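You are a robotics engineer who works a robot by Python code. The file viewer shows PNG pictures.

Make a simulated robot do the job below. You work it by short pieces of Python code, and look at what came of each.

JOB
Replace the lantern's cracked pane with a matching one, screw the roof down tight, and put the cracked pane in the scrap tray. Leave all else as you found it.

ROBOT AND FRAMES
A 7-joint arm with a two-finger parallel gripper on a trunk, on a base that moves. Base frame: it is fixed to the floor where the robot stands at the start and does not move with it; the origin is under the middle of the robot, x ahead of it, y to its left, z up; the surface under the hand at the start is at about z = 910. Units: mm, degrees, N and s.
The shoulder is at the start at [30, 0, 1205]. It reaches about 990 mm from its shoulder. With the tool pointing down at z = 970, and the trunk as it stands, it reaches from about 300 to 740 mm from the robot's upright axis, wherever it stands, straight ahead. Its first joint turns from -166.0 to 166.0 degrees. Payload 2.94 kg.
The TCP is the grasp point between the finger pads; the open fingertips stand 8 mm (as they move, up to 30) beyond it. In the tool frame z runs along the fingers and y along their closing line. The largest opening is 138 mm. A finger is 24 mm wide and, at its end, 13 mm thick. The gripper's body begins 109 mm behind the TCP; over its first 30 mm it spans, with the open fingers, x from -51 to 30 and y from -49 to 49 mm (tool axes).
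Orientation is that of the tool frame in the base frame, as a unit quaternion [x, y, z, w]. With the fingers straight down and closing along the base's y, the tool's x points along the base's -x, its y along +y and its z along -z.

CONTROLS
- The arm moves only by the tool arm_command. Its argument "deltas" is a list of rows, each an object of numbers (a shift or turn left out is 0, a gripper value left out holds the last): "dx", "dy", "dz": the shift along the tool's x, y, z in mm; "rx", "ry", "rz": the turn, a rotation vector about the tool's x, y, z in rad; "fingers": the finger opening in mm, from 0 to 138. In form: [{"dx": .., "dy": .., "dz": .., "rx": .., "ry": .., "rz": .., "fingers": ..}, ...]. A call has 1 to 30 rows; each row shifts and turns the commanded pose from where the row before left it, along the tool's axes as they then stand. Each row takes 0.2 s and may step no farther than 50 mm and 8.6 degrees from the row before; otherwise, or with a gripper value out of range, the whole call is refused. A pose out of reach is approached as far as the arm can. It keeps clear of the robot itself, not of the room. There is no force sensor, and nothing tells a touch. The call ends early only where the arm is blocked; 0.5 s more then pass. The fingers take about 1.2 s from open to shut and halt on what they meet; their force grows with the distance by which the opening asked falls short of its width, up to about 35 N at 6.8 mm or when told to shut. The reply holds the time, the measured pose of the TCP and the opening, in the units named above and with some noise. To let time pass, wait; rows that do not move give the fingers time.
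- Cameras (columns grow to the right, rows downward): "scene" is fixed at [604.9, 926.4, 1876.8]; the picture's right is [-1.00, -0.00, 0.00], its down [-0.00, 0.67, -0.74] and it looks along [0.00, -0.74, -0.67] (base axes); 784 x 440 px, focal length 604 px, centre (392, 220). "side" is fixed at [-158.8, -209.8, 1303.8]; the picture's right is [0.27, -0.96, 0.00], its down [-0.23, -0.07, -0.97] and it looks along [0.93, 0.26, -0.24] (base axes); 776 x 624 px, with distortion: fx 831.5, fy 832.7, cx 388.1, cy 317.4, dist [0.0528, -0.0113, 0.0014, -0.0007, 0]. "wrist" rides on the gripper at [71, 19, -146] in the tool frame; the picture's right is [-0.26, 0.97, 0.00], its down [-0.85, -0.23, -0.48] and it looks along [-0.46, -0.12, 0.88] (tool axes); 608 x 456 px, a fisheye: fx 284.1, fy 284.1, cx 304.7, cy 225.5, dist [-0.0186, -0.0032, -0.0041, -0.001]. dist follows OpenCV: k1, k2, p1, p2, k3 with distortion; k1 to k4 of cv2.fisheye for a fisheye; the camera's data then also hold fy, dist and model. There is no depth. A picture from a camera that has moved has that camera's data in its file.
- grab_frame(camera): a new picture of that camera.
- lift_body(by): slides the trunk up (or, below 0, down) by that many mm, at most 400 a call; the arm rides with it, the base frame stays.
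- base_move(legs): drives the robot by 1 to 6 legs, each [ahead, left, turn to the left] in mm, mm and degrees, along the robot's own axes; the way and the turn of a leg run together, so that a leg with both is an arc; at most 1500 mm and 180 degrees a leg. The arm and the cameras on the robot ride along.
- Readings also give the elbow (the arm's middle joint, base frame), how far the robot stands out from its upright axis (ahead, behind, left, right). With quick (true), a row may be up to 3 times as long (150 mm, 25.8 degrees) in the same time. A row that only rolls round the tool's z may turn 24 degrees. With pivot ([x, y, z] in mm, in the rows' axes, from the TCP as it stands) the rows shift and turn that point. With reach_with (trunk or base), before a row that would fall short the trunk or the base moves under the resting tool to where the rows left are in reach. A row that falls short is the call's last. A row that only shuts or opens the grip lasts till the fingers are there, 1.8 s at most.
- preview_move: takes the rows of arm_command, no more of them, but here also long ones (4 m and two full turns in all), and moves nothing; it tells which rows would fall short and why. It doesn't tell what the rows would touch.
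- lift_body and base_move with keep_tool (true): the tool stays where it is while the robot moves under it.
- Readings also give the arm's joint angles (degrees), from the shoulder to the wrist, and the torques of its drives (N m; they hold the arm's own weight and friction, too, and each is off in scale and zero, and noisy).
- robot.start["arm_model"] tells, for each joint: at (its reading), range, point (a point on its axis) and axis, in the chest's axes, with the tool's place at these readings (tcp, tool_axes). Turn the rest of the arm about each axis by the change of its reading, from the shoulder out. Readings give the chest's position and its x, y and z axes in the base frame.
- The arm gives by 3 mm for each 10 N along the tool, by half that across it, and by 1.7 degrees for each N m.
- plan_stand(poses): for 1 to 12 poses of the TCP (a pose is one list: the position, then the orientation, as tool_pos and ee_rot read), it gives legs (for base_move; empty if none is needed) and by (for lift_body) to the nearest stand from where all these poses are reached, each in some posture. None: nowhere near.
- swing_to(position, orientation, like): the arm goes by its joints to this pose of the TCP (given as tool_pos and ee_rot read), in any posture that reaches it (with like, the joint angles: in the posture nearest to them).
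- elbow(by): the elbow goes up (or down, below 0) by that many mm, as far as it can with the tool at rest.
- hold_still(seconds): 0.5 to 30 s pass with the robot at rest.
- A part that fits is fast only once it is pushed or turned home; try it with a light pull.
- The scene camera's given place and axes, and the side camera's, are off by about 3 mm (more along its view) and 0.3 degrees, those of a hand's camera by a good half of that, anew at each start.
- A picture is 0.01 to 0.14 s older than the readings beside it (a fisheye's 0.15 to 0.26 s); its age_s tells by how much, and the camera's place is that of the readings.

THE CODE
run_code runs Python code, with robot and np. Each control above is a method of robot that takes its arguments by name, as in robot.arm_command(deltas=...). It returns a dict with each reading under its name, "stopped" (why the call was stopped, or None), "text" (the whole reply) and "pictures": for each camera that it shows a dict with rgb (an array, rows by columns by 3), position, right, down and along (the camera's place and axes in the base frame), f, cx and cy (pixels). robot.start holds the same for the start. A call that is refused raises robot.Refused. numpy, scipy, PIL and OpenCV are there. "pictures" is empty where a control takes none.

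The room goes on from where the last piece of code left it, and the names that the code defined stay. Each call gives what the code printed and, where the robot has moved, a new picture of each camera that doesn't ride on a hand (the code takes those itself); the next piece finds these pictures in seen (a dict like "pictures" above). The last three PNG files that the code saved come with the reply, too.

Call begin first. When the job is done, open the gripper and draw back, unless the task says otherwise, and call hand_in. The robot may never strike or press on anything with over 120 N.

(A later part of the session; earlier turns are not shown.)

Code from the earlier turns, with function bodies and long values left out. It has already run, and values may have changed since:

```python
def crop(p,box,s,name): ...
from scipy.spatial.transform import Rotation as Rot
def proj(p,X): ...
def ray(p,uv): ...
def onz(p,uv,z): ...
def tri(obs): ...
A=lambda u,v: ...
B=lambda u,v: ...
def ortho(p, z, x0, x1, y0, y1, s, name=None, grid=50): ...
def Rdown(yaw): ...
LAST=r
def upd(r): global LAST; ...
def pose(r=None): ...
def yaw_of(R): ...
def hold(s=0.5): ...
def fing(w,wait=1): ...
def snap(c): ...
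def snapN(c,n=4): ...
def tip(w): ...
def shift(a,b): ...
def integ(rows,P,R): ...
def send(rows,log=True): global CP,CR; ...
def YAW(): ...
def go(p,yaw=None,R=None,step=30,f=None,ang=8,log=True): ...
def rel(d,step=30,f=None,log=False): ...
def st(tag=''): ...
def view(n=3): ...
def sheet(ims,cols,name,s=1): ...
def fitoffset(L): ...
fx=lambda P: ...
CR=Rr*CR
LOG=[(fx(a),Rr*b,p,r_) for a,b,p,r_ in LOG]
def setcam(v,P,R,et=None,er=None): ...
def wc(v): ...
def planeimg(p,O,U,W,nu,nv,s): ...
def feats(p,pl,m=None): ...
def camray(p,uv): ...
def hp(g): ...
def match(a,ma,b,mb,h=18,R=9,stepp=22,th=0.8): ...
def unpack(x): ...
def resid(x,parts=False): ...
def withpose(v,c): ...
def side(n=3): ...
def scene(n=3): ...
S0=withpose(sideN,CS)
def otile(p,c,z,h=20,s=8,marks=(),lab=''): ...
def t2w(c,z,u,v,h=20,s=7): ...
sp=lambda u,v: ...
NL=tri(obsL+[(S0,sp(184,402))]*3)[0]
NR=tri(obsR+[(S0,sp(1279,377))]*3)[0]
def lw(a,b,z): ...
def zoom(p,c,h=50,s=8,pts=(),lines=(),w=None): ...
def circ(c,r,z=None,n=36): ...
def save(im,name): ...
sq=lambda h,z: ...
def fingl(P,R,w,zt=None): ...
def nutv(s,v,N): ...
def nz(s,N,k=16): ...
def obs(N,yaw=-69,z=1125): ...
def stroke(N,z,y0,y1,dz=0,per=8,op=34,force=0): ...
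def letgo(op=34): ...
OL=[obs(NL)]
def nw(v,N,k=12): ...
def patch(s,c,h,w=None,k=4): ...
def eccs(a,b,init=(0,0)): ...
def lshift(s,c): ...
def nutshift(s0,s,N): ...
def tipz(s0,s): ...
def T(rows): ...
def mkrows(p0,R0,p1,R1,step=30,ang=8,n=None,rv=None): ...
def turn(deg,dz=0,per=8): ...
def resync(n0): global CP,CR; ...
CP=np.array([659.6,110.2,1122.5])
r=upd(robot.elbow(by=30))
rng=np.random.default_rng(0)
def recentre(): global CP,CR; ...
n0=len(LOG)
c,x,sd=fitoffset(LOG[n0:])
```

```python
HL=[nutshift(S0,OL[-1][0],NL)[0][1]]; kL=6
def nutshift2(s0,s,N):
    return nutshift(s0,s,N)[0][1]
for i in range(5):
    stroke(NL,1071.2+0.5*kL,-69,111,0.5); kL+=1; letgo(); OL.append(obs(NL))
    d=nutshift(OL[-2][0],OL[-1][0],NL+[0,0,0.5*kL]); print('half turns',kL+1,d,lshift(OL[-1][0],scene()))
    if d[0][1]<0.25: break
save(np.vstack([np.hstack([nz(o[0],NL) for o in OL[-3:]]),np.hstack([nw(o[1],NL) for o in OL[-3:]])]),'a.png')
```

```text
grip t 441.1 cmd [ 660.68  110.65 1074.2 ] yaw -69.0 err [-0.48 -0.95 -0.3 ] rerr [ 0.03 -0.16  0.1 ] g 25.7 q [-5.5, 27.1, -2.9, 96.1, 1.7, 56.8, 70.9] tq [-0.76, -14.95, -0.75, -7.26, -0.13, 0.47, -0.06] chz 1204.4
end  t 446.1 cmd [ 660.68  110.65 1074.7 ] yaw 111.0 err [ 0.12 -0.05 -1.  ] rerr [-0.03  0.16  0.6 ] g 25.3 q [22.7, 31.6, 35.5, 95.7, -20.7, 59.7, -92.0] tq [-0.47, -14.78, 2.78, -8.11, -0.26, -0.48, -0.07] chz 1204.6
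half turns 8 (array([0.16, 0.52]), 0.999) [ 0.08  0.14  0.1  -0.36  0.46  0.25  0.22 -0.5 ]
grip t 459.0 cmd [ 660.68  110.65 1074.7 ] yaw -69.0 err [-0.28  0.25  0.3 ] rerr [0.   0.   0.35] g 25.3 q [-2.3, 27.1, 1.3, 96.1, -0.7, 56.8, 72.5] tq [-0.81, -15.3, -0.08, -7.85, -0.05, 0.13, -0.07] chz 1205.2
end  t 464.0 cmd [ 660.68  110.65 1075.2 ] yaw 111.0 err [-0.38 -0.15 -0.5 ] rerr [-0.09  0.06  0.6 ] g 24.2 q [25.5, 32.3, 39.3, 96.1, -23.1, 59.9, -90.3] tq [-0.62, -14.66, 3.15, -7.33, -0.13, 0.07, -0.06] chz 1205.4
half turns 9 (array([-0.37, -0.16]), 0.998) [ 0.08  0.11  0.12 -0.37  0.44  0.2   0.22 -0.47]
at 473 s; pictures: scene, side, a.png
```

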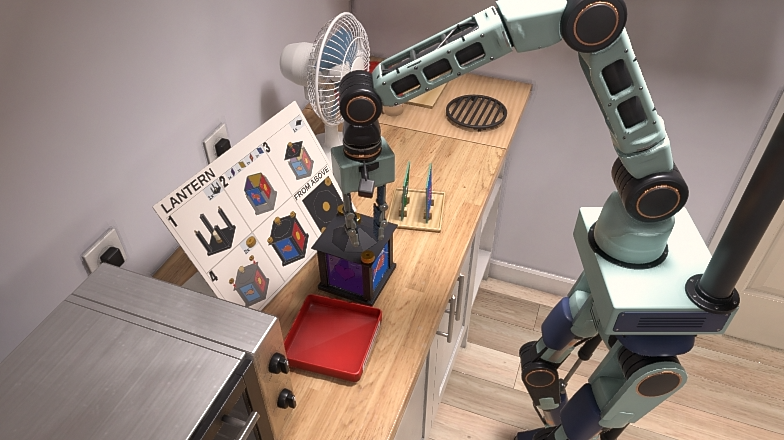

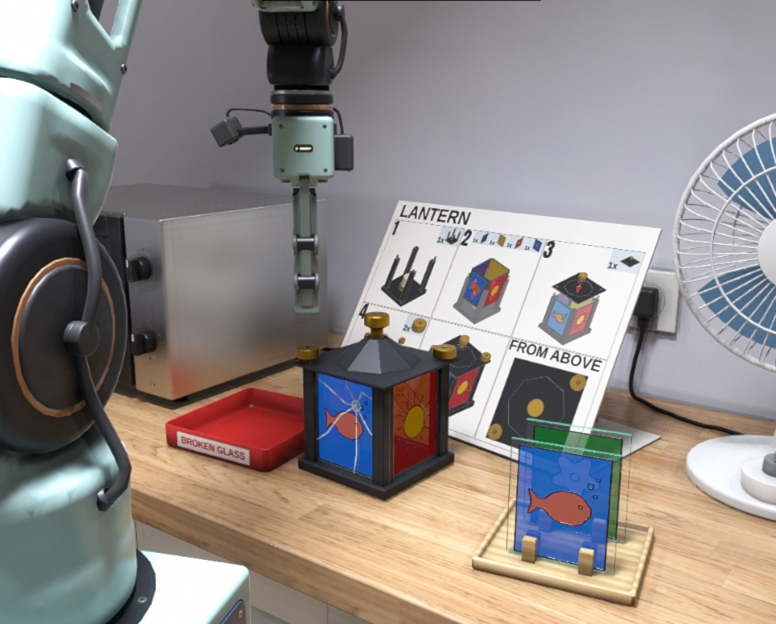

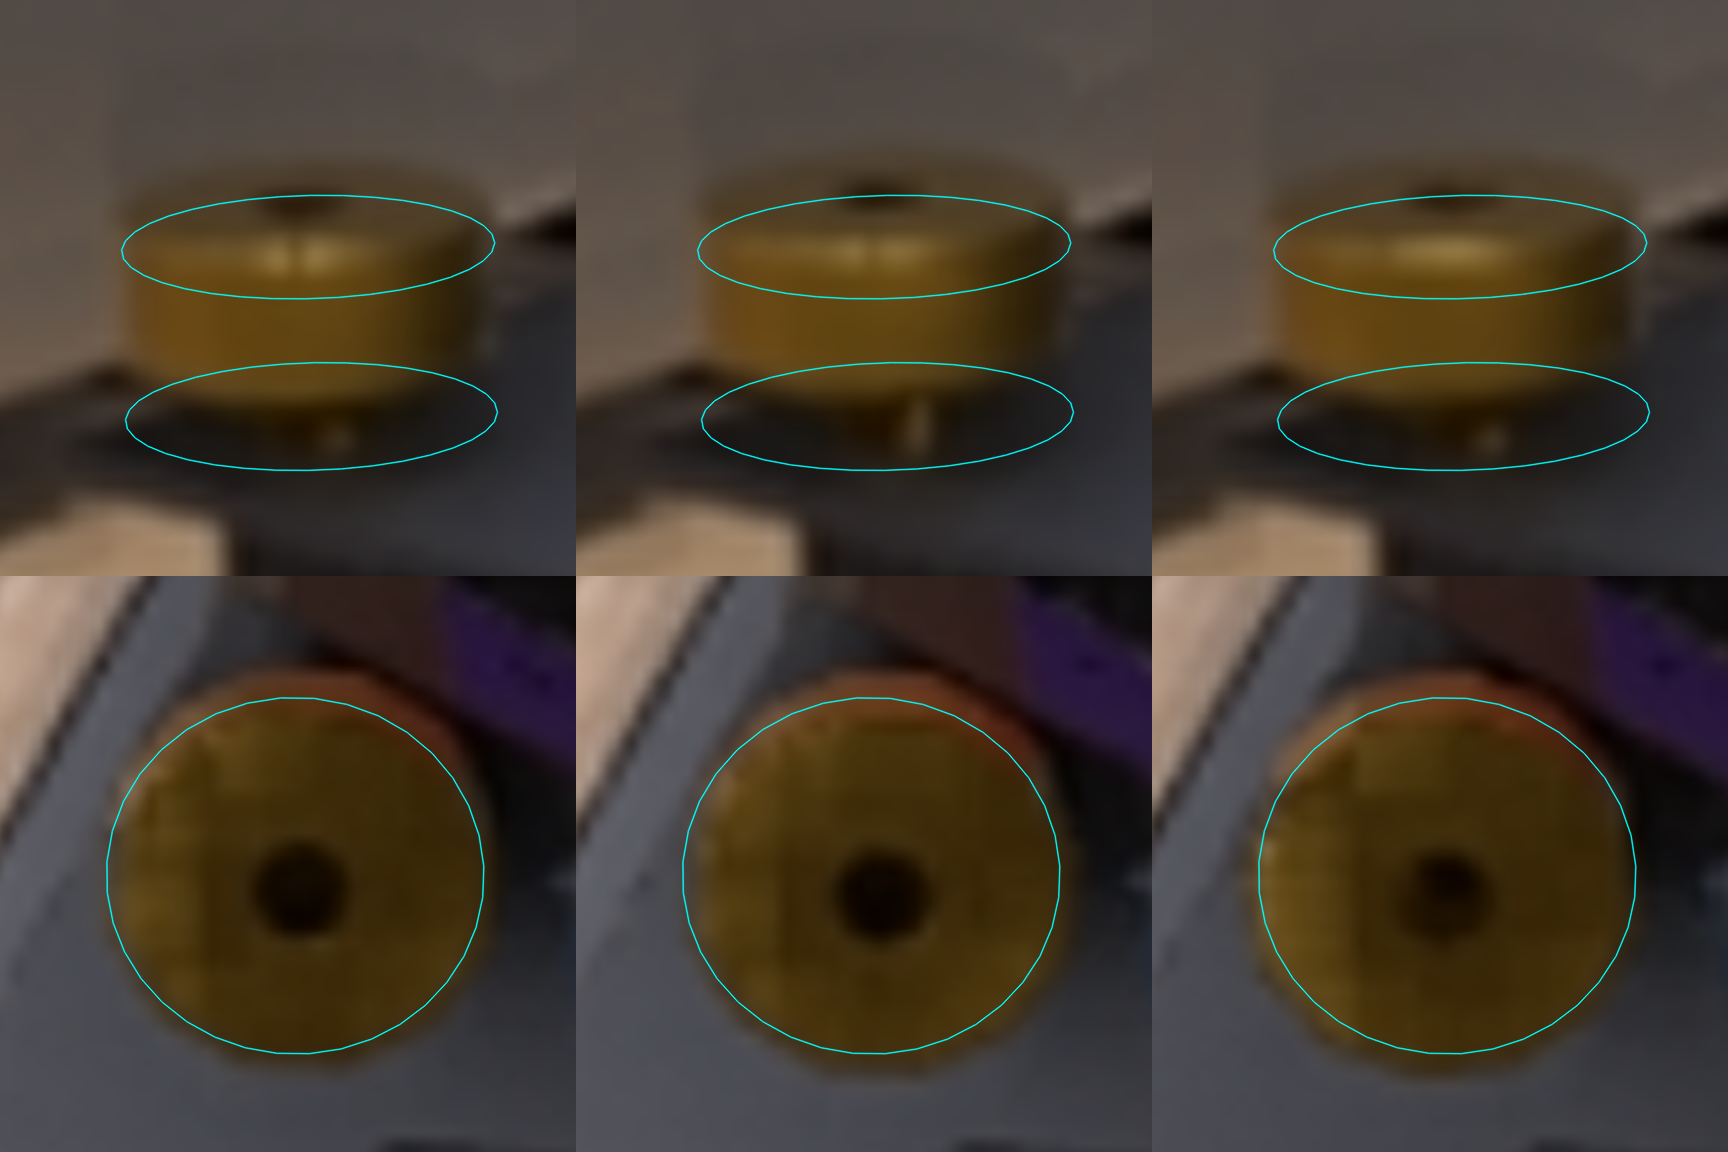

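```python
recentre()
stroke(NL,1074.5,-69,21,0.5)
for dz in (1,1,2):
    rel([0,0,dz]); hold(.5); st('pull'); s=side(); print(lshift(s,scene()))
v=wc(view())
save(np.hstack(nutv(s,v,NL)),'a.png')
```

```text
recentre t 477.2 cmd [ 600.   60. 1220.] yaw -0.0 err [-0.3  0.2  0.2] rerr [-0.23  0.    0.  ] g 34.6 q [2.5, 10.5, -0.1, 94.9, -0.2, 74.5, -2.6] tq [-0.75, -11.37, -0.04, -8.44, -0.1, 0.13, -0.03] chz 1205.2
grip t 485.2 cmd [ 660.71  110.68 1074.5 ] yaw -69.0 err [-1.11  0.92 -1.3 ] rerr [-0.22 -0.12 -0.06] g 24.1 q [-8.3, 27.2, -6.5, 96.2, 3.3, 56.7, 69.8] tq [-0.81, -15.24, -0.66, -7.77, -0.03, 0.15, -0.04] chz 1205.2
end  t 488.0 cmd [ 660.71  110.68 1075.  ] yaw 21.0 err [-0.31 -0.78 -0.2 ] rerr [-0.11 -0.02 -0.13] g 24.1 q [5.4, 27.6, 11.7, 96.0, -6.6, 57.0, -12.3] tq [-0.79, -14.92, 0.76, -8.0, -0.14, 0.21, -0.07] chz 1205.2
pull t 488.9 cmd [ 660.71  110.68 1076.  ] yaw 21.0 err [-0.91  0.32 -0.9 ] rerr [-0.11 -0.02 -0.27] g 24.1 q [5.4, 27.5, 11.6, 95.9, -6.6, 57.2, -12.2] tq [-0.87, -15.35, 0.55, -7.87, -0.07, 0.13, -0.08] chz 1205.2
[ 0.09  0.08  0.1  -0.37  0.44  0.27 -0.06  0.23]
pull t 489.8 cmd [ 660.71  110.68 1077.  ] yaw 21.0 err [ 0.29 -0.68 -0.2 ] rerr [-0.11 -0.02 -0.27] g 24.1 q [5.4, 27.4, 11.6, 95.8, -6.6, 57.3, -12.2] tq [-0.92, -15.12, 0.58, -7.84, -0.06, 0.12, -0.08] chz 1205.2
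[ 0.09  0.08  0.1  -0.36  0.43  0.26 -0.05  0.19]
pull t 490.8 cmd [ 660.71  110.68 1079.  ] yaw 21.0 err [ 1.19  0.82 -0.6 ] rerr [-0.11 -0.02 -0.27] g 24.1 q [5.4, 27.3, 11.7, 95.7, -6.5, 57.6, -12.3] tq [-0.97, -15.22, 0.51, -7.86, -0.07, 0.13, -0.06] chz 1205.2
[ 0.09  0.08  0.13 -0.37  0.48  0.27 -0.02  0.11]
at 491 s; pictures: scene, side, a.png
```

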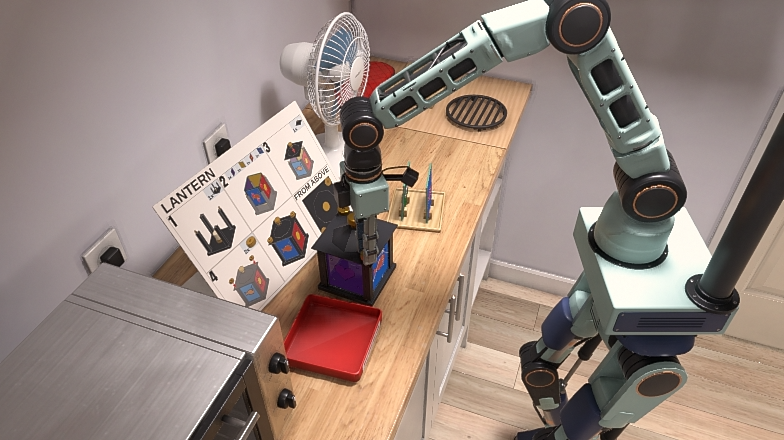

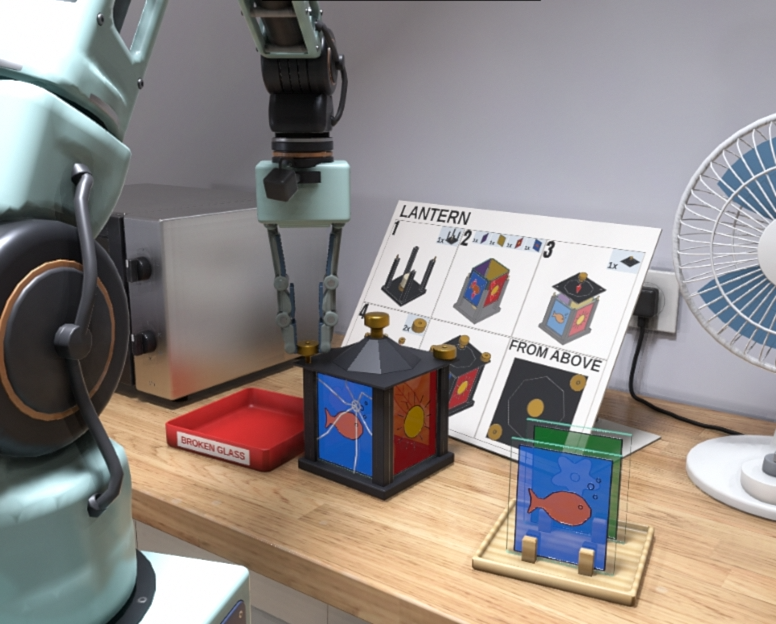

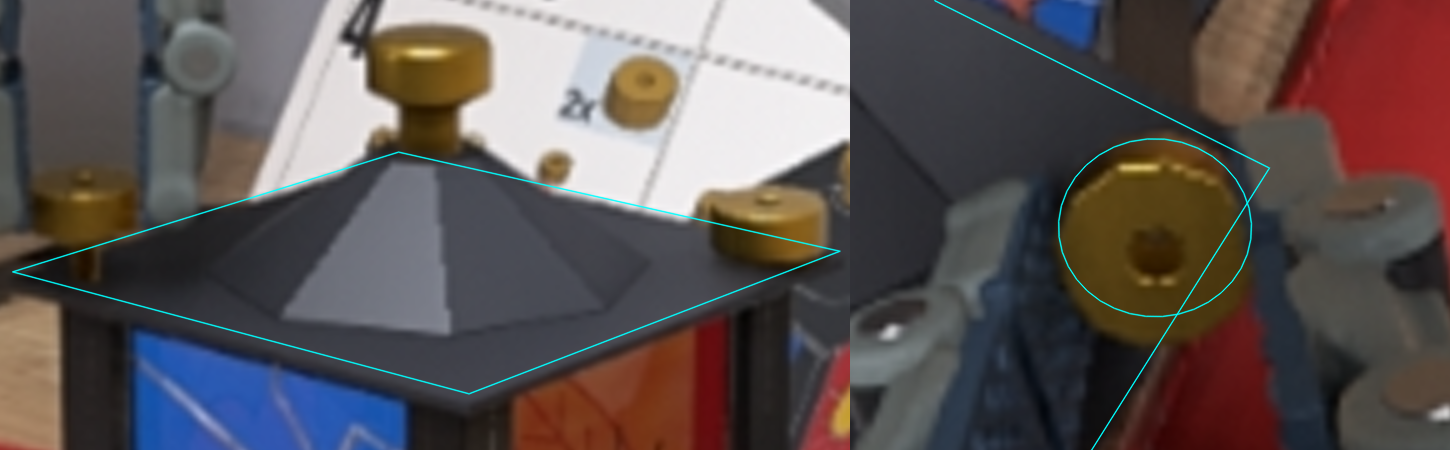

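```python
rel([0,0,8],step=2); rel([0,0,25],step=8); hold(.5)
refL=(side(6),wc(view(5)),CP.copy(),CR)
nutin=lambda off=20.5:CP-[0,0,off]
sheet([zoom(refL[0],NL+[0,0,12],35,11,lines=[circ(nutin(),12.7),circ(nutin(32.5),12.7),circ(NL,3),circ(NL,3,1038)]),zoom(refL[1],nutin(),35,11,lines=[circ(nutin(),12.7),circ(NL,3)])],2,'a.png')
PKL=np.array([545,85.]); PKR=np.array([520,15.])
go([CP[0],CP[1],1130]); go([*PKL,1130],0); go([*PKL,965],0,step=20); go([*PKL,947],step=4); hold(.5); st()
for z in (945,944,943,942.3):
    go([*PKL,z],log=False); hold(.5); st()
s=side(); save(zoom(s,nutin(),35,11,lines=[circ(nutin(),12.7),circ(nutin(),12.7,910)]),'b.png')
```

```text
t 500.6 cmd [545.    85.05 947.  ] yaw 0.0 err [-0.1  -1.15  1.6 ] rerr [ 0.11  0.   -0.  ] g 24.1 q [4.8, 26.9, 6.0, 124.7, -5.5, 28.7, 5.4] tq [-0.93, -13.03, 0.19, -5.5, -0.07, 0.19, -0.05] chz 1205.2
 t 501.5 cmd [545.    85.05 945.  ] yaw 0.0 err [0.4  0.15 0.9 ] rerr [ 0.11  0.   -0.  ] g 24.1 q [4.7, 27.2, 5.9, 124.7, -5.6, 28.4, 5.5] tq [-0.85, -12.9, 0.19, -5.19, -0.05, 0.15, -0.06] chz 1205.2
 t 502.4 cmd [545.    85.05 944.  ] yaw 0.0 err [-1.4  -1.45  0.5 ] rerr [ 0.11  0.   -0.  ] g 24.1 q [4.7, 27.3, 5.9, 124.7, -5.6, 28.2, 5.5] tq [-0.99, -12.94, 0.16, -5.15, -0.06, 0.14, -0.07] chz 1205.2
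 t 503.3 cmd [545.    85.05 943.  ] yaw 0.0 err [ 0.3  -0.85  0.7 ] rerr [ 0.11  0.   -0.  ] g 24.1 q [4.7, 27.5, 5.9, 124.7, -5.6, 28.1, 5.5] tq [-0.83, -12.55, 0.15, -5.1, -0.05, 0.08, -0.05] chz 1205.2
 t 504.1 cmd [545.    85.05 942.3 ] yaw 0.0 err [ 0.2  -0.85  1.4 ] rerr [ 0.11  0.   -0.  ] g 24.1 q [4.7, 27.5, 5.9, 124.7, -5.6, 28.0, 5.5] tq [-0.92, -11.89, 0.16, -4.78, -0.06, 0.05, -0.06] chz 1205.2
at 504 s; pictures: scene, side, a.png, b.png
```

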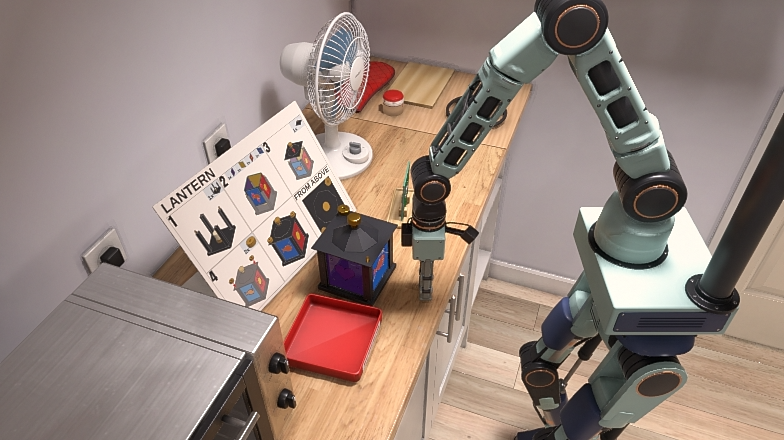

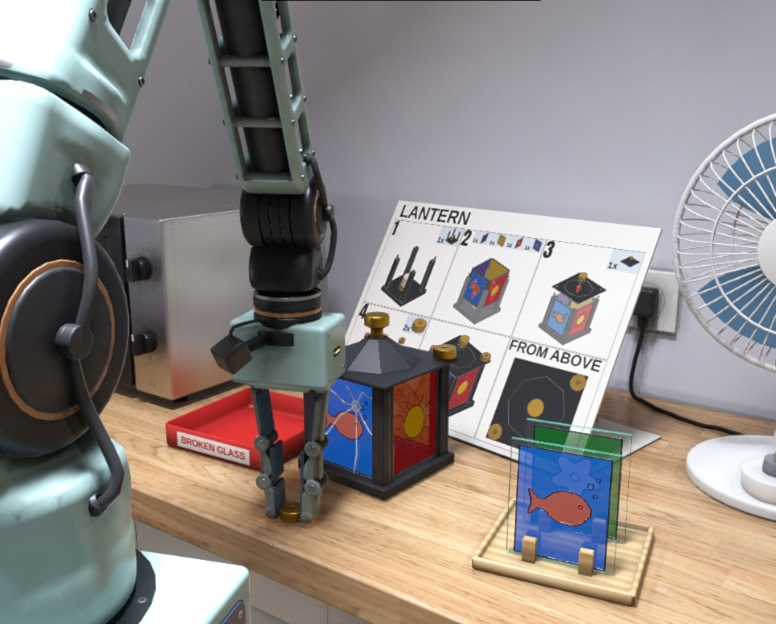

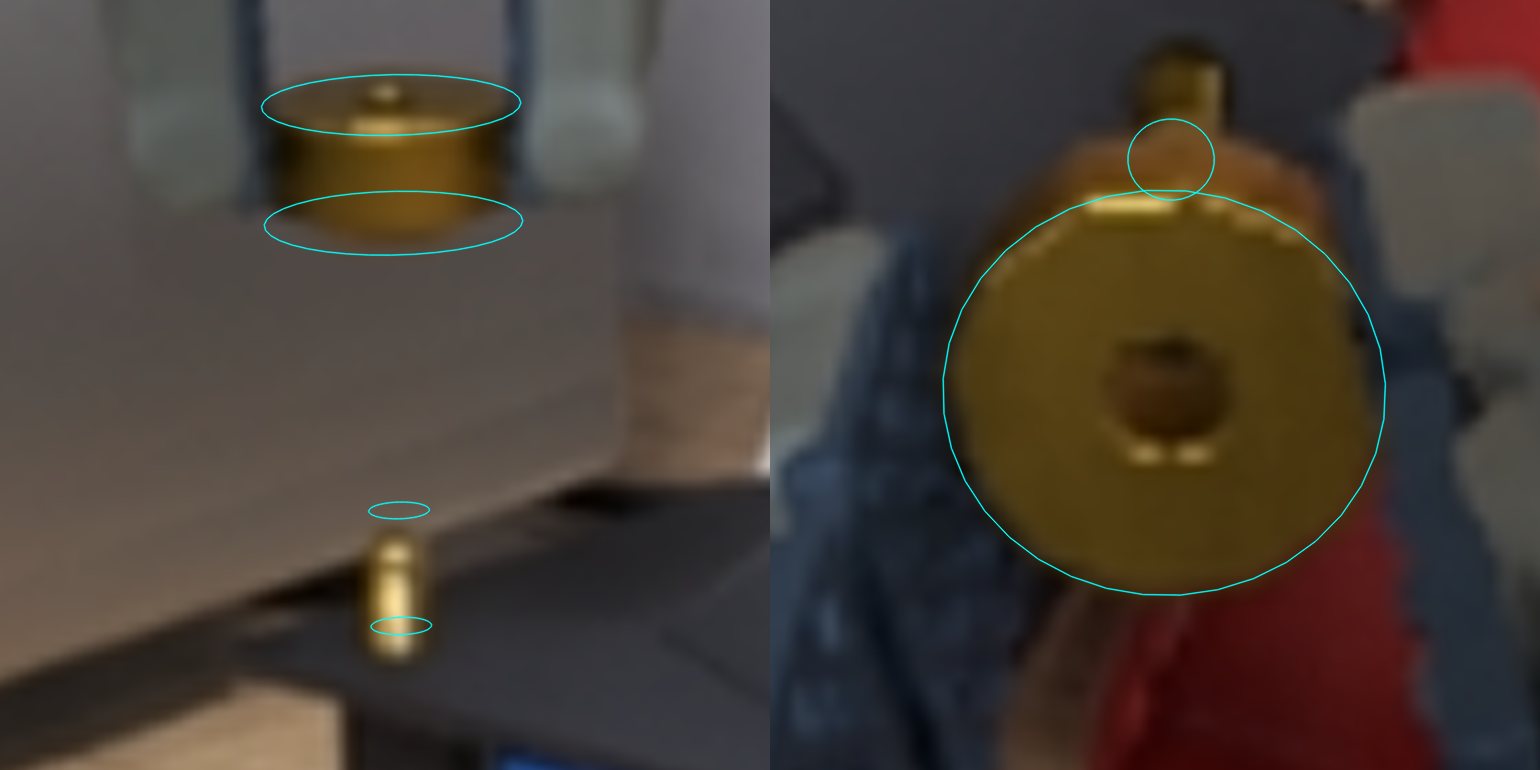

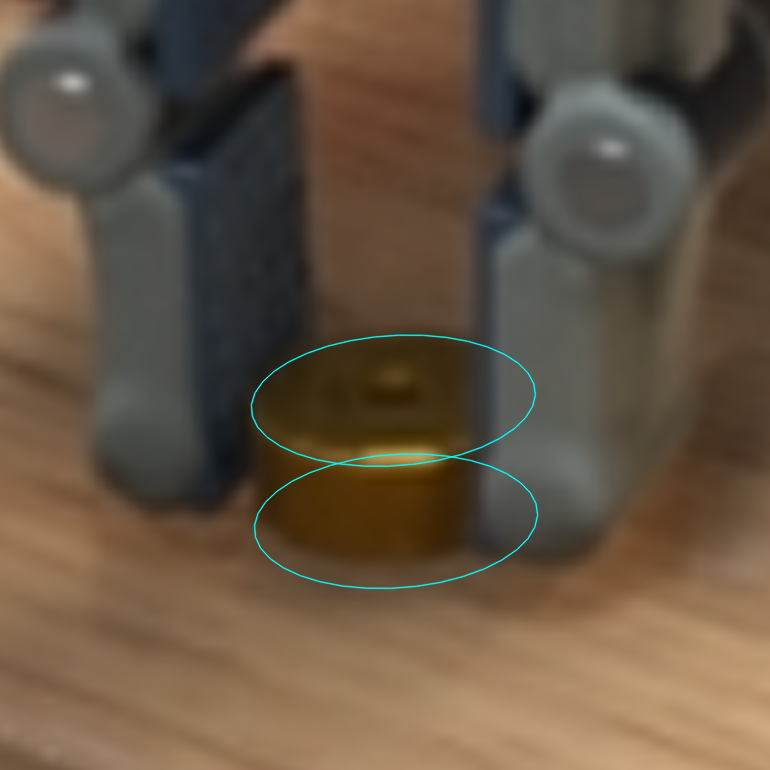

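```python
go([*PKL,943],log=False); fing(36,2); rel([0,0,20],step=5); hold(.5); pkL=(side(),wc(view()))
go([*PKL,1140]); recentre()
go([NR[0],NR[1],1180],0); o1=obs(NR,111); OR=[obs(NR,-69)]
sheet([zoom(pkL[0],[*PKL,918],24,12,lines=[circ([*PKL,923],12.7)]),nw(pkL[1],np.array([*PKL,923])),nw(o1[1],NR),nw(OR[0][1],NR),nz(OR[0][0],NR),nz(OR[0][0],NL)],3,'a.png')
```

```text
recentre t 512.7 cmd [ 600.   60. 1220.] yaw 0.0 err [-0.8  0.5 -0.2] rerr [0.11 0.   0.  ] g 36.3 q [3.3, 10.5, 0.6, 94.9, 0.0, 74.6, -2.7] tq [-0.83, -11.43, -0.2, -8.47, -0.05, 0.14, -0.05] chz 1205.3
at 526 s; pictures: scene, side, a.png
```

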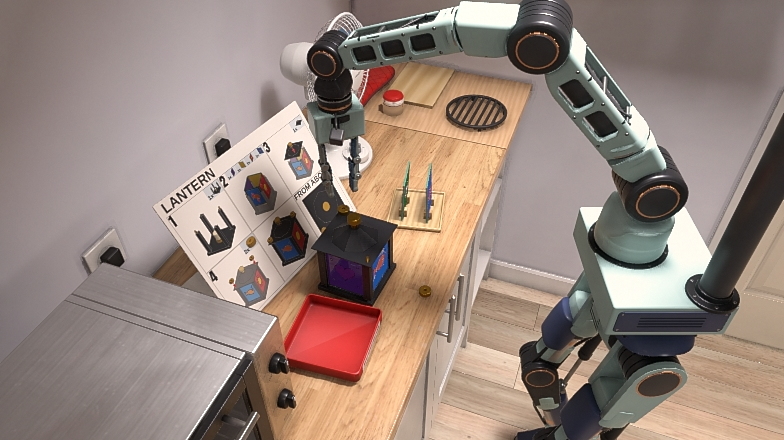

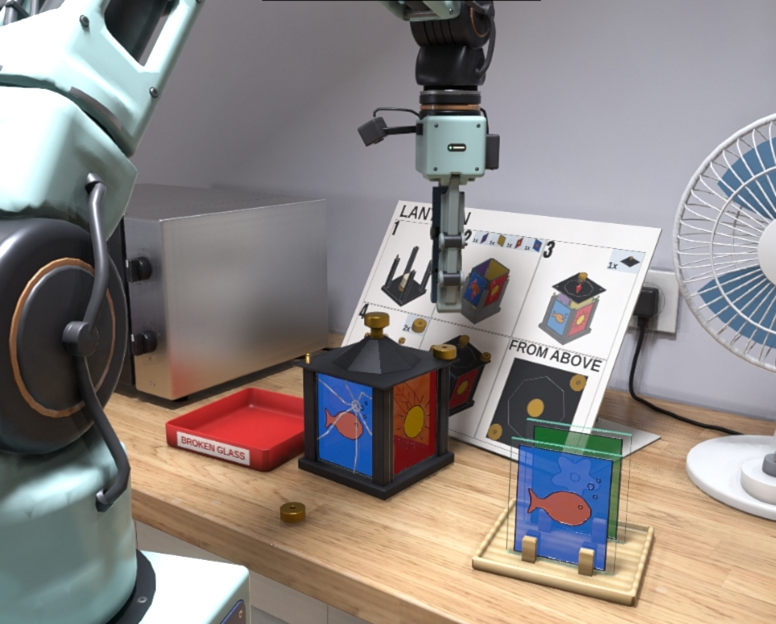

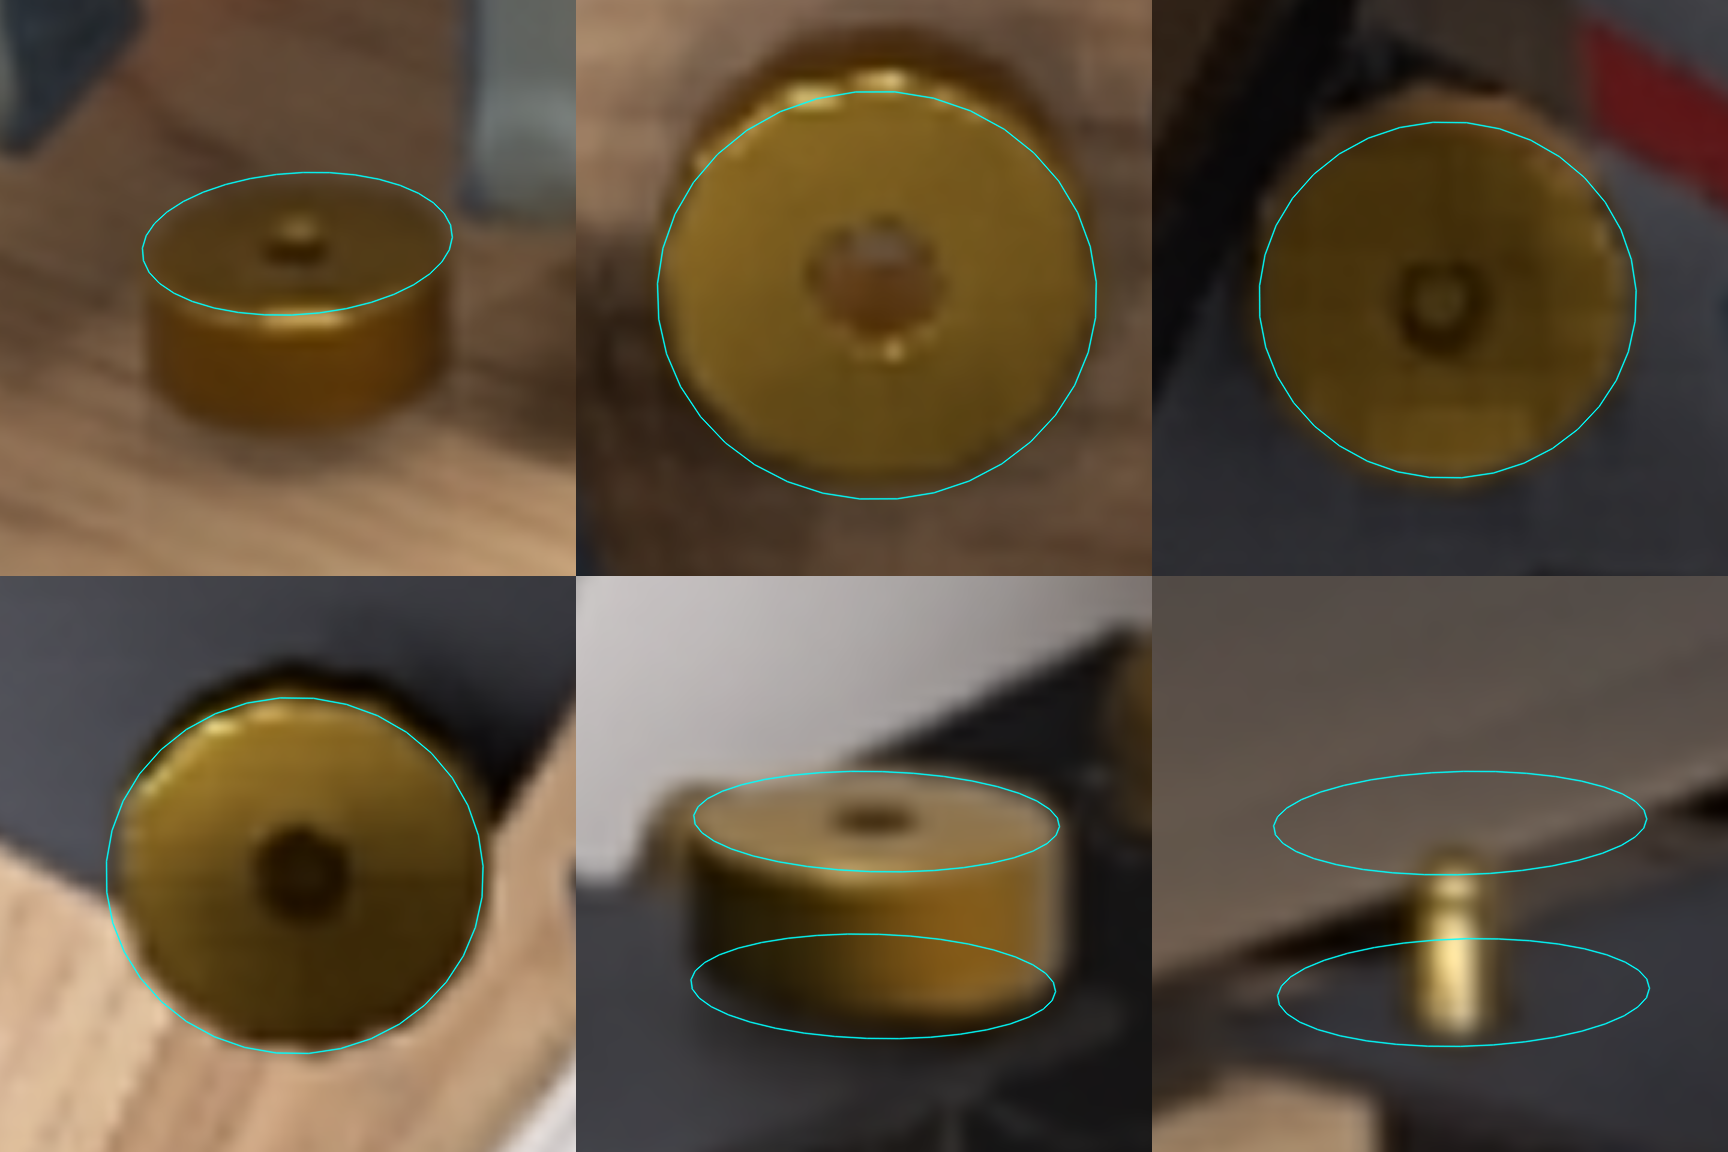

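```python
stroke(NR,1070.7,-69,-67,0)
for i in range(8):
    turn(3,0,3); print(LAST['joint torques'][6],'%.2f'%(yaw_of(pose()[1])-YAW()),end=' | ')
print(lshift(side(),scene()))
turn(111-YAW(),0.5); st(); letgo(); OR.append(obs(NR)); kR=1
print(nutshift(OR[-2][0],OR[-1][0],NR),lshift(OR[-1][0],scene()))
for i in range(3):
    stroke(NR,1070.7+0.5*kR,-69,111,0.5); kR+=1; letgo(); OR.append(obs(NR))
    d=nutshift(OR[-2][0],OR[-1][0],NR+[0,0,0.5*kR]); print('half turns',kR,d,lshift(OR[-1][0],scene()))
save(np.vstack([np.hstack([nz(o[0],NR) for o in OR[-3:]]),np.hstack([nw(o[1],NR) for o in OR[-3:]])]),'a.png')
```

```text
grip t 530.1 cmd [ 715.5  -30.3 1070.7] yaw -69.0 err [0.2 0.1 0.7] rerr [ 0.09 -0.06  0.03] g 26.0 q [0.9, 38.0, -16.0, 80.0, 11.0, 63.5, 50.4] tq [-0.73, -18.01, -1.7, -7.73, -0.1, 0.22, -0.07] chz 1205.3
end  t 530.6 cmd [ 715.5  -30.3 1070.7] yaw -67.0 err [0.2 0.1 0.7] rerr [ 0.1  -0.06 -0.16] g 26.0 q [1.2, 37.9, -15.6, 80.0, 10.7, 63.5, 48.7] tq [-0.56, -17.94, -1.52, -7.94, -0.21, 0.14, -0.12] chz 1205.3
-0.12 -0.01 | -0.13 -0.09 | -0.09 -0.16 | -0.09 -0.03 | -0.09 0.04 | -0.1 -0.19 | -0.09 0.08 | -0.12 0.06 | [ 0.09  0.01  0.1  -0.25  0.16  0.02  0.02 -0.11]
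 t 539.1 cmd [ 715.5  -30.3 1071.2] yaw 111.0 err [ 0.3 -0.2  0.8] rerr [-0.19 -0.28  0.1 ] g 25.4 q [26.0, 38.7, 22.9, 80.3, -15.9, 63.9, -111.8] tq [-0.64, -19.3, 2.43, -9.17, -0.19, -0.22, -0.1] chz 1205.3
(array([0.02, 0.38]), 0.998) [ 0.12  0.01  0.12 -0.27  0.17  0.02 -0.   -0.12]
grip t 552.6 cmd [ 715.5  -30.3 1071.2] yaw -69.0 err [0.  0.1 0.6] rerr [-0.09  0.06 -0.06] g 25.5 q [2.3, 37.7, -13.8, 80.0, 9.4, 63.4, 51.5] tq [-0.9, -17.99, -1.44, -8.0, -0.06, 0.18, -0.07] chz 1205.3
end  t 557.6 cmd [ 715.5  -30.3 1071.7] yaw 111.0 err [0.  0.3 0.6] rerr [ 0.03 -0.16  0.03] g 25.5 q [27.1, 39.2, 24.9, 79.9, -17.2, 64.6, -110.8] tq [-0.8, -17.11, 2.16, -7.8, -0.18, 0.2, -0.07] chz 1205.3
half turns 2 (array([0.01, 0.44]), 0.998) [ 0.12  0.01  0.13 -0.25  0.18  0.01  0.   -0.15]
grip t 570.4 cmd [ 715.5  -30.3 1071.7] yaw -69.0 err [ 0.3  0.9 -1. ] rerr [ 0.03 -0.16 -0.22] g 25.5 q [3.4, 37.4, -12.1, 80.1, 8.3, 63.2, 52.3] tq [-0.8, -17.77, -1.31, -8.11, -0.08, 0.25, -0.06] chz 1205.3
end  t 575.4 cmd [ 715.5  -30.3 1072.2] yaw 111.0 err [ 0.4  0.9 -1. ] rerr [-0.06 -0.09  0.1 ] g 25.5 q [28.0, 39.4, 26.3, 79.9, -18.2, 64.8, -110.2] tq [-1.05, -17.04, 2.18, -7.96, -0.16, 0.3, -0.09] chz 1205.3
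half turns 3 (array([-0.03,  0.34]), 0.995) [ 0.12 -0.    0.15 -0.22  0.15  0.02  0.   -0.16]
grip t 588.0 cmd [ 715.5  -30.3 1072.2] yaw -69.0 err [-0.2  0.2 -0.3] rerr [-0.09  0.06  0.1 ] g 25.4 q [4.1, 37.5, -11.0, 79.7, 7.3, 63.5, 52.8] tq [-1.38, -18.05, -0.8, -8.89, 0.17, -0.26, -0.08] chz 1205.3
end  t 593.0 cmd [ 715.5  -30.3 1072.7] yaw 111.0 err [ 0.8 -0.1  0.2] rerr [0.06 0.09 0.19] g 25.4 q [29.4, 40.0, 28.8, 79.6, -20.0, 65.6, -109.2] tq [-0.45, -17.41, 2.54, -7.88, -0.16, 0.13, -0.06] chz 1205.4
half turns 4 (array([0.08, 0.58]), 0.997) [ 0.12 -0.01  0.14 -0.21  0.15  0.01  0.03 -0.2 ]
at 602 s; pictures: scene, side, a.png
```

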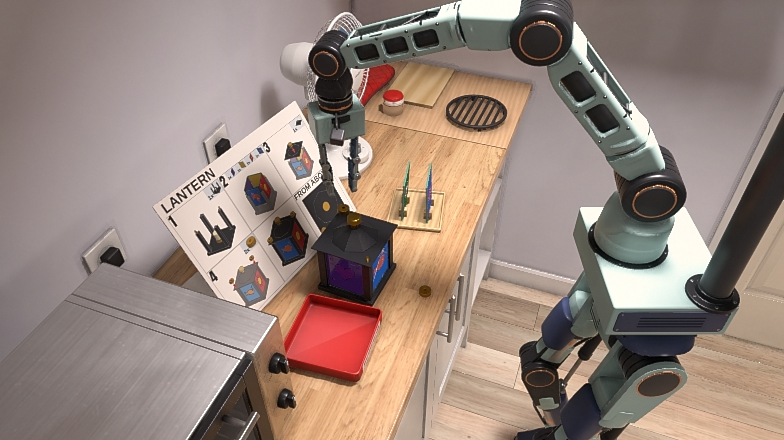

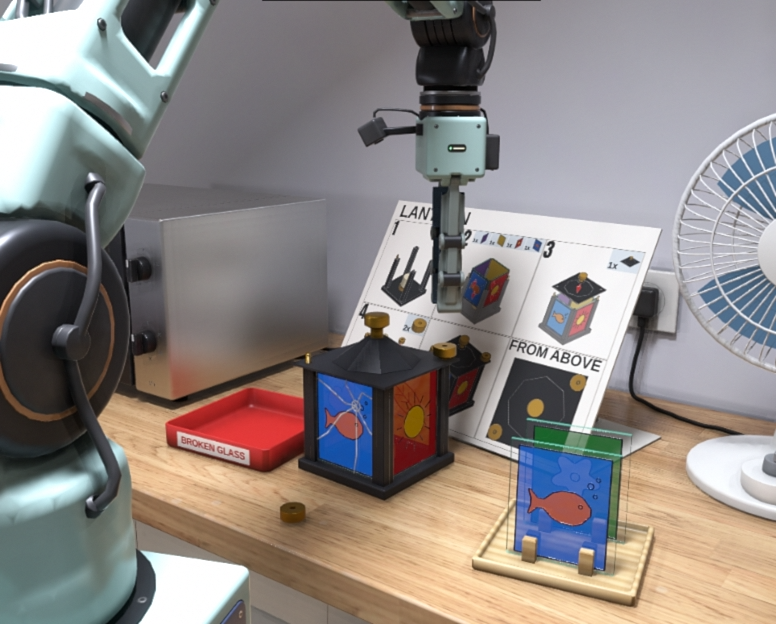

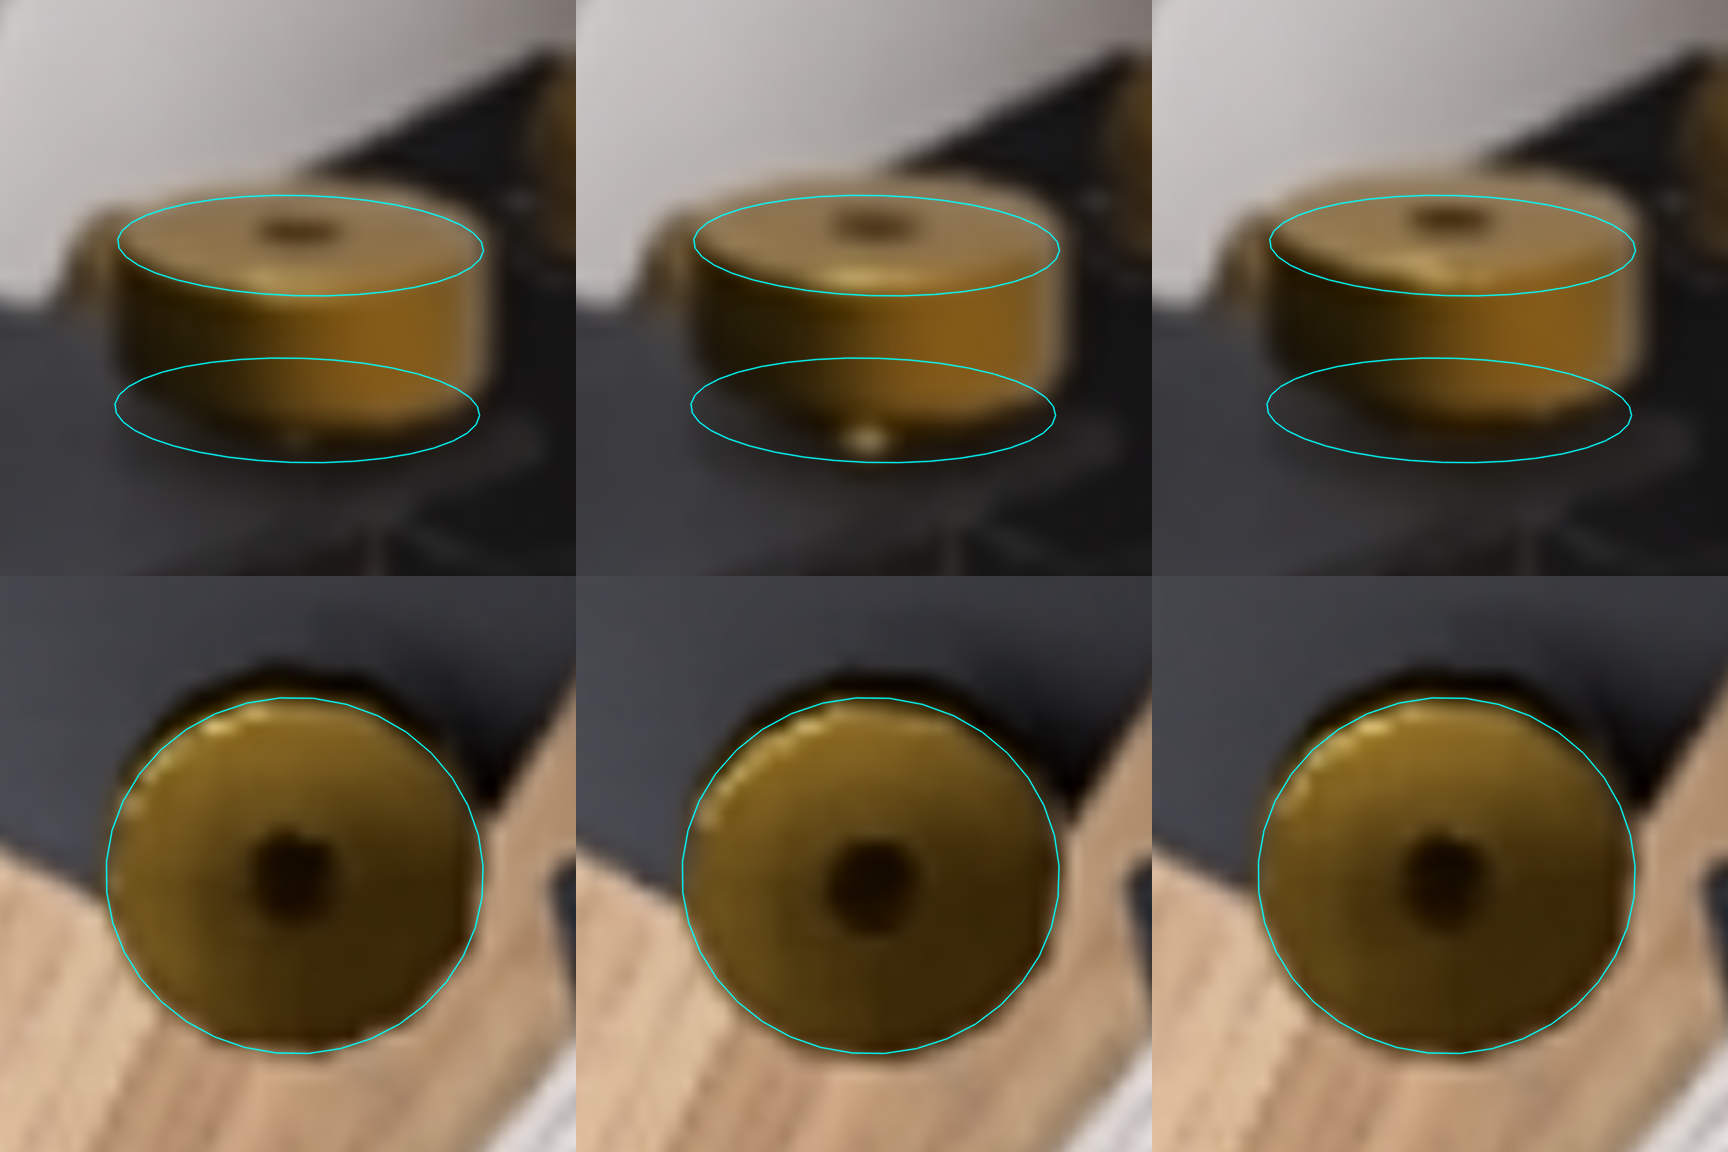

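```python
for i in range(6):
    stroke(NR,1070.7+0.5*kR,-69,111,0.5); kR+=1; letgo(); OR.append(obs(NR))
    d=nutshift(OR[-2][0],OR[-1][0],NR+[0,0,0.5*kR]); print('half turns',kR,d,lshift(OR[-1][0],scene()))
    if d[0][1]<0.2: break
save(np.vstack([np.hstack([nz(o[0],NR) for o in OR[-3:]]),np.hstack([nw(o[1],NR) for o in OR[-3:]])]),'a.png')
```

```text
grip t 606.2 cmd [ 715.5  -30.3 1072.7] yaw -69.0 err [-0.3 -0.3  1.1] rerr [-0.06 -0.09  0.03] g 25.3 q [6.5, 37.0, -7.2, 79.9, 4.9, 63.3, 54.4] tq [-1.35, -18.09, -0.46, -8.72, 0.13, -0.15, -0.06] chz 1205.2
end  t 611.2 cmd [ 715.5  -30.3 1073.2] yaw 111.0 err [-0.5  0.1  1.2] rerr [-0.19  0.13  0.1 ] g 25.3 q [31.1, 40.6, 31.7, 79.7, -22.1, 65.9, -107.8] tq [-1.41, -15.69, 2.96, -6.69, 0.05, 0.37, -0.09] chz 1206.1
half turns 5 (array([-0.02,  0.46]), 0.998) [ 0.13  0.01  0.15 -0.2   0.14  0.02  0.04 -0.22]
grip t 624.4 cmd [ 715.5  -30.3 1073.2] yaw -69.0 err [ 0.2 -0.4 -0.1] rerr [-0.06 -0.09  0.1 ] g 25.6 q [8.1, 36.9, -4.8, 79.9, 3.2, 63.3, 55.6] tq [-1.1, -17.91, -0.56, -8.22, -0.01, 0.02, -0.08] chz 1204.3
end  t 629.4 cmd [ 715.5  -30.3 1073.7] yaw 111.0 err [ 0.3 -0.7 -0.1] rerr [-0.38 -0.15  0.35] g 25.6 q [32.5, 40.9, 33.8, 79.8, -23.6, 66.3, -107.0] tq [-0.29, -17.16, 3.16, -7.79, -0.01, -0.02, -0.09] chz 1204.3
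half turns 6 (array([0.02, 0.52]), 0.998) [ 0.12  0.01  0.15 -0.2   0.14  0.01  0.04 -0.21]
grip t 642.4 cmd [ 715.5  -30.3 1073.7] yaw -69.0 err [-0.7 -0.4 -0.5] rerr [ 0.03 -0.16  0.35] g 25.8 q [9.3, 36.9, -3.0, 79.9, 2.1, 63.1, 56.0] tq [-0.81, -17.95, -0.48, -8.07, -0.08, 0.17, -0.06] chz 1205.3
end  t 648.1 cmd [ 715.5  -30.3 1074.2] yaw 111.0 err [-0.6 -0.4 -0.5] rerr [-0.   -0.    0.35] g 25.8 q [34.3, 41.7, 36.9, 79.8, -25.8, 66.9, -105.7] tq [-0.28, -19.82, 3.92, -9.76, -0.33, 0.1, -0.03] chz 1203.6
half turns 7 (array([0.02, 0.45]), 0.999) [ 0.13  0.01  0.15 -0.15  0.14  0.01  0.07 -0.27]
grip t 661.8 cmd [ 715.5  -30.3 1074.2] yaw -69.0 err [ 0.1 -0.3  0.1] rerr [ 0.06 -0.32  0.51] g 25.6 q [11.0, 36.7, -0.3, 79.9, 0.2, 63.2, 57.3] tq [-0.94, -18.08, -0.12, -8.34, -0.03, 0.06, -0.06] chz 1204.2
end  t 666.9 cmd [ 715.5  -30.3 1074.7] yaw 111.0 err [ 0.3 -0.1  0.2] rerr [0.29 0.22 0.44] g 25.6 q [35.7, 42.7, 39.5, 79.4, -27.5, 67.8, -104.8] tq [-1.51, -17.69, 3.21, -7.3, -0.2, 0.06, -0.05] chz 1205.3
half turns 8 (array([-0.25,  0.53]), 0.999) [ 0.12  0.03  0.16 -0.14  0.13  0.    0.08 -0.28]
grip t 680.2 cmd [ 715.5  -30.3 1074.7] yaw -69.0 err [ 0.9  0.2 -1. ] rerr [ 0.03 -0.16  0.44] g 25.8 q [12.5, 36.9, 1.9, 79.7, -1.1, 63.4, 58.1] tq [-0.94, -17.84, -0.09, -8.13, -0.05, 0.15, -0.04] chz 1205.1
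end  t 685.3 cmd [ 715.5  -30.3 1075.2] yaw 111.0 err [ 0.6 -0.8 -0.5] rerr [-0.16 -0.03  0.6 ] g 25.8 q [36.5, 43.1, 41.2, 79.6, -29.2, 68.1, -103.8] tq [-1.08, -16.73, 3.85, -7.44, 0.0, 0.02, -0.02] chz 1205.2
half turns 9 (array([0.17, 0.01]), 0.999) [ 0.12  0.03  0.15 -0.13  0.12  0.01  0.08 -0.29]
at 694 s; pictures: scene, side, a.png
```

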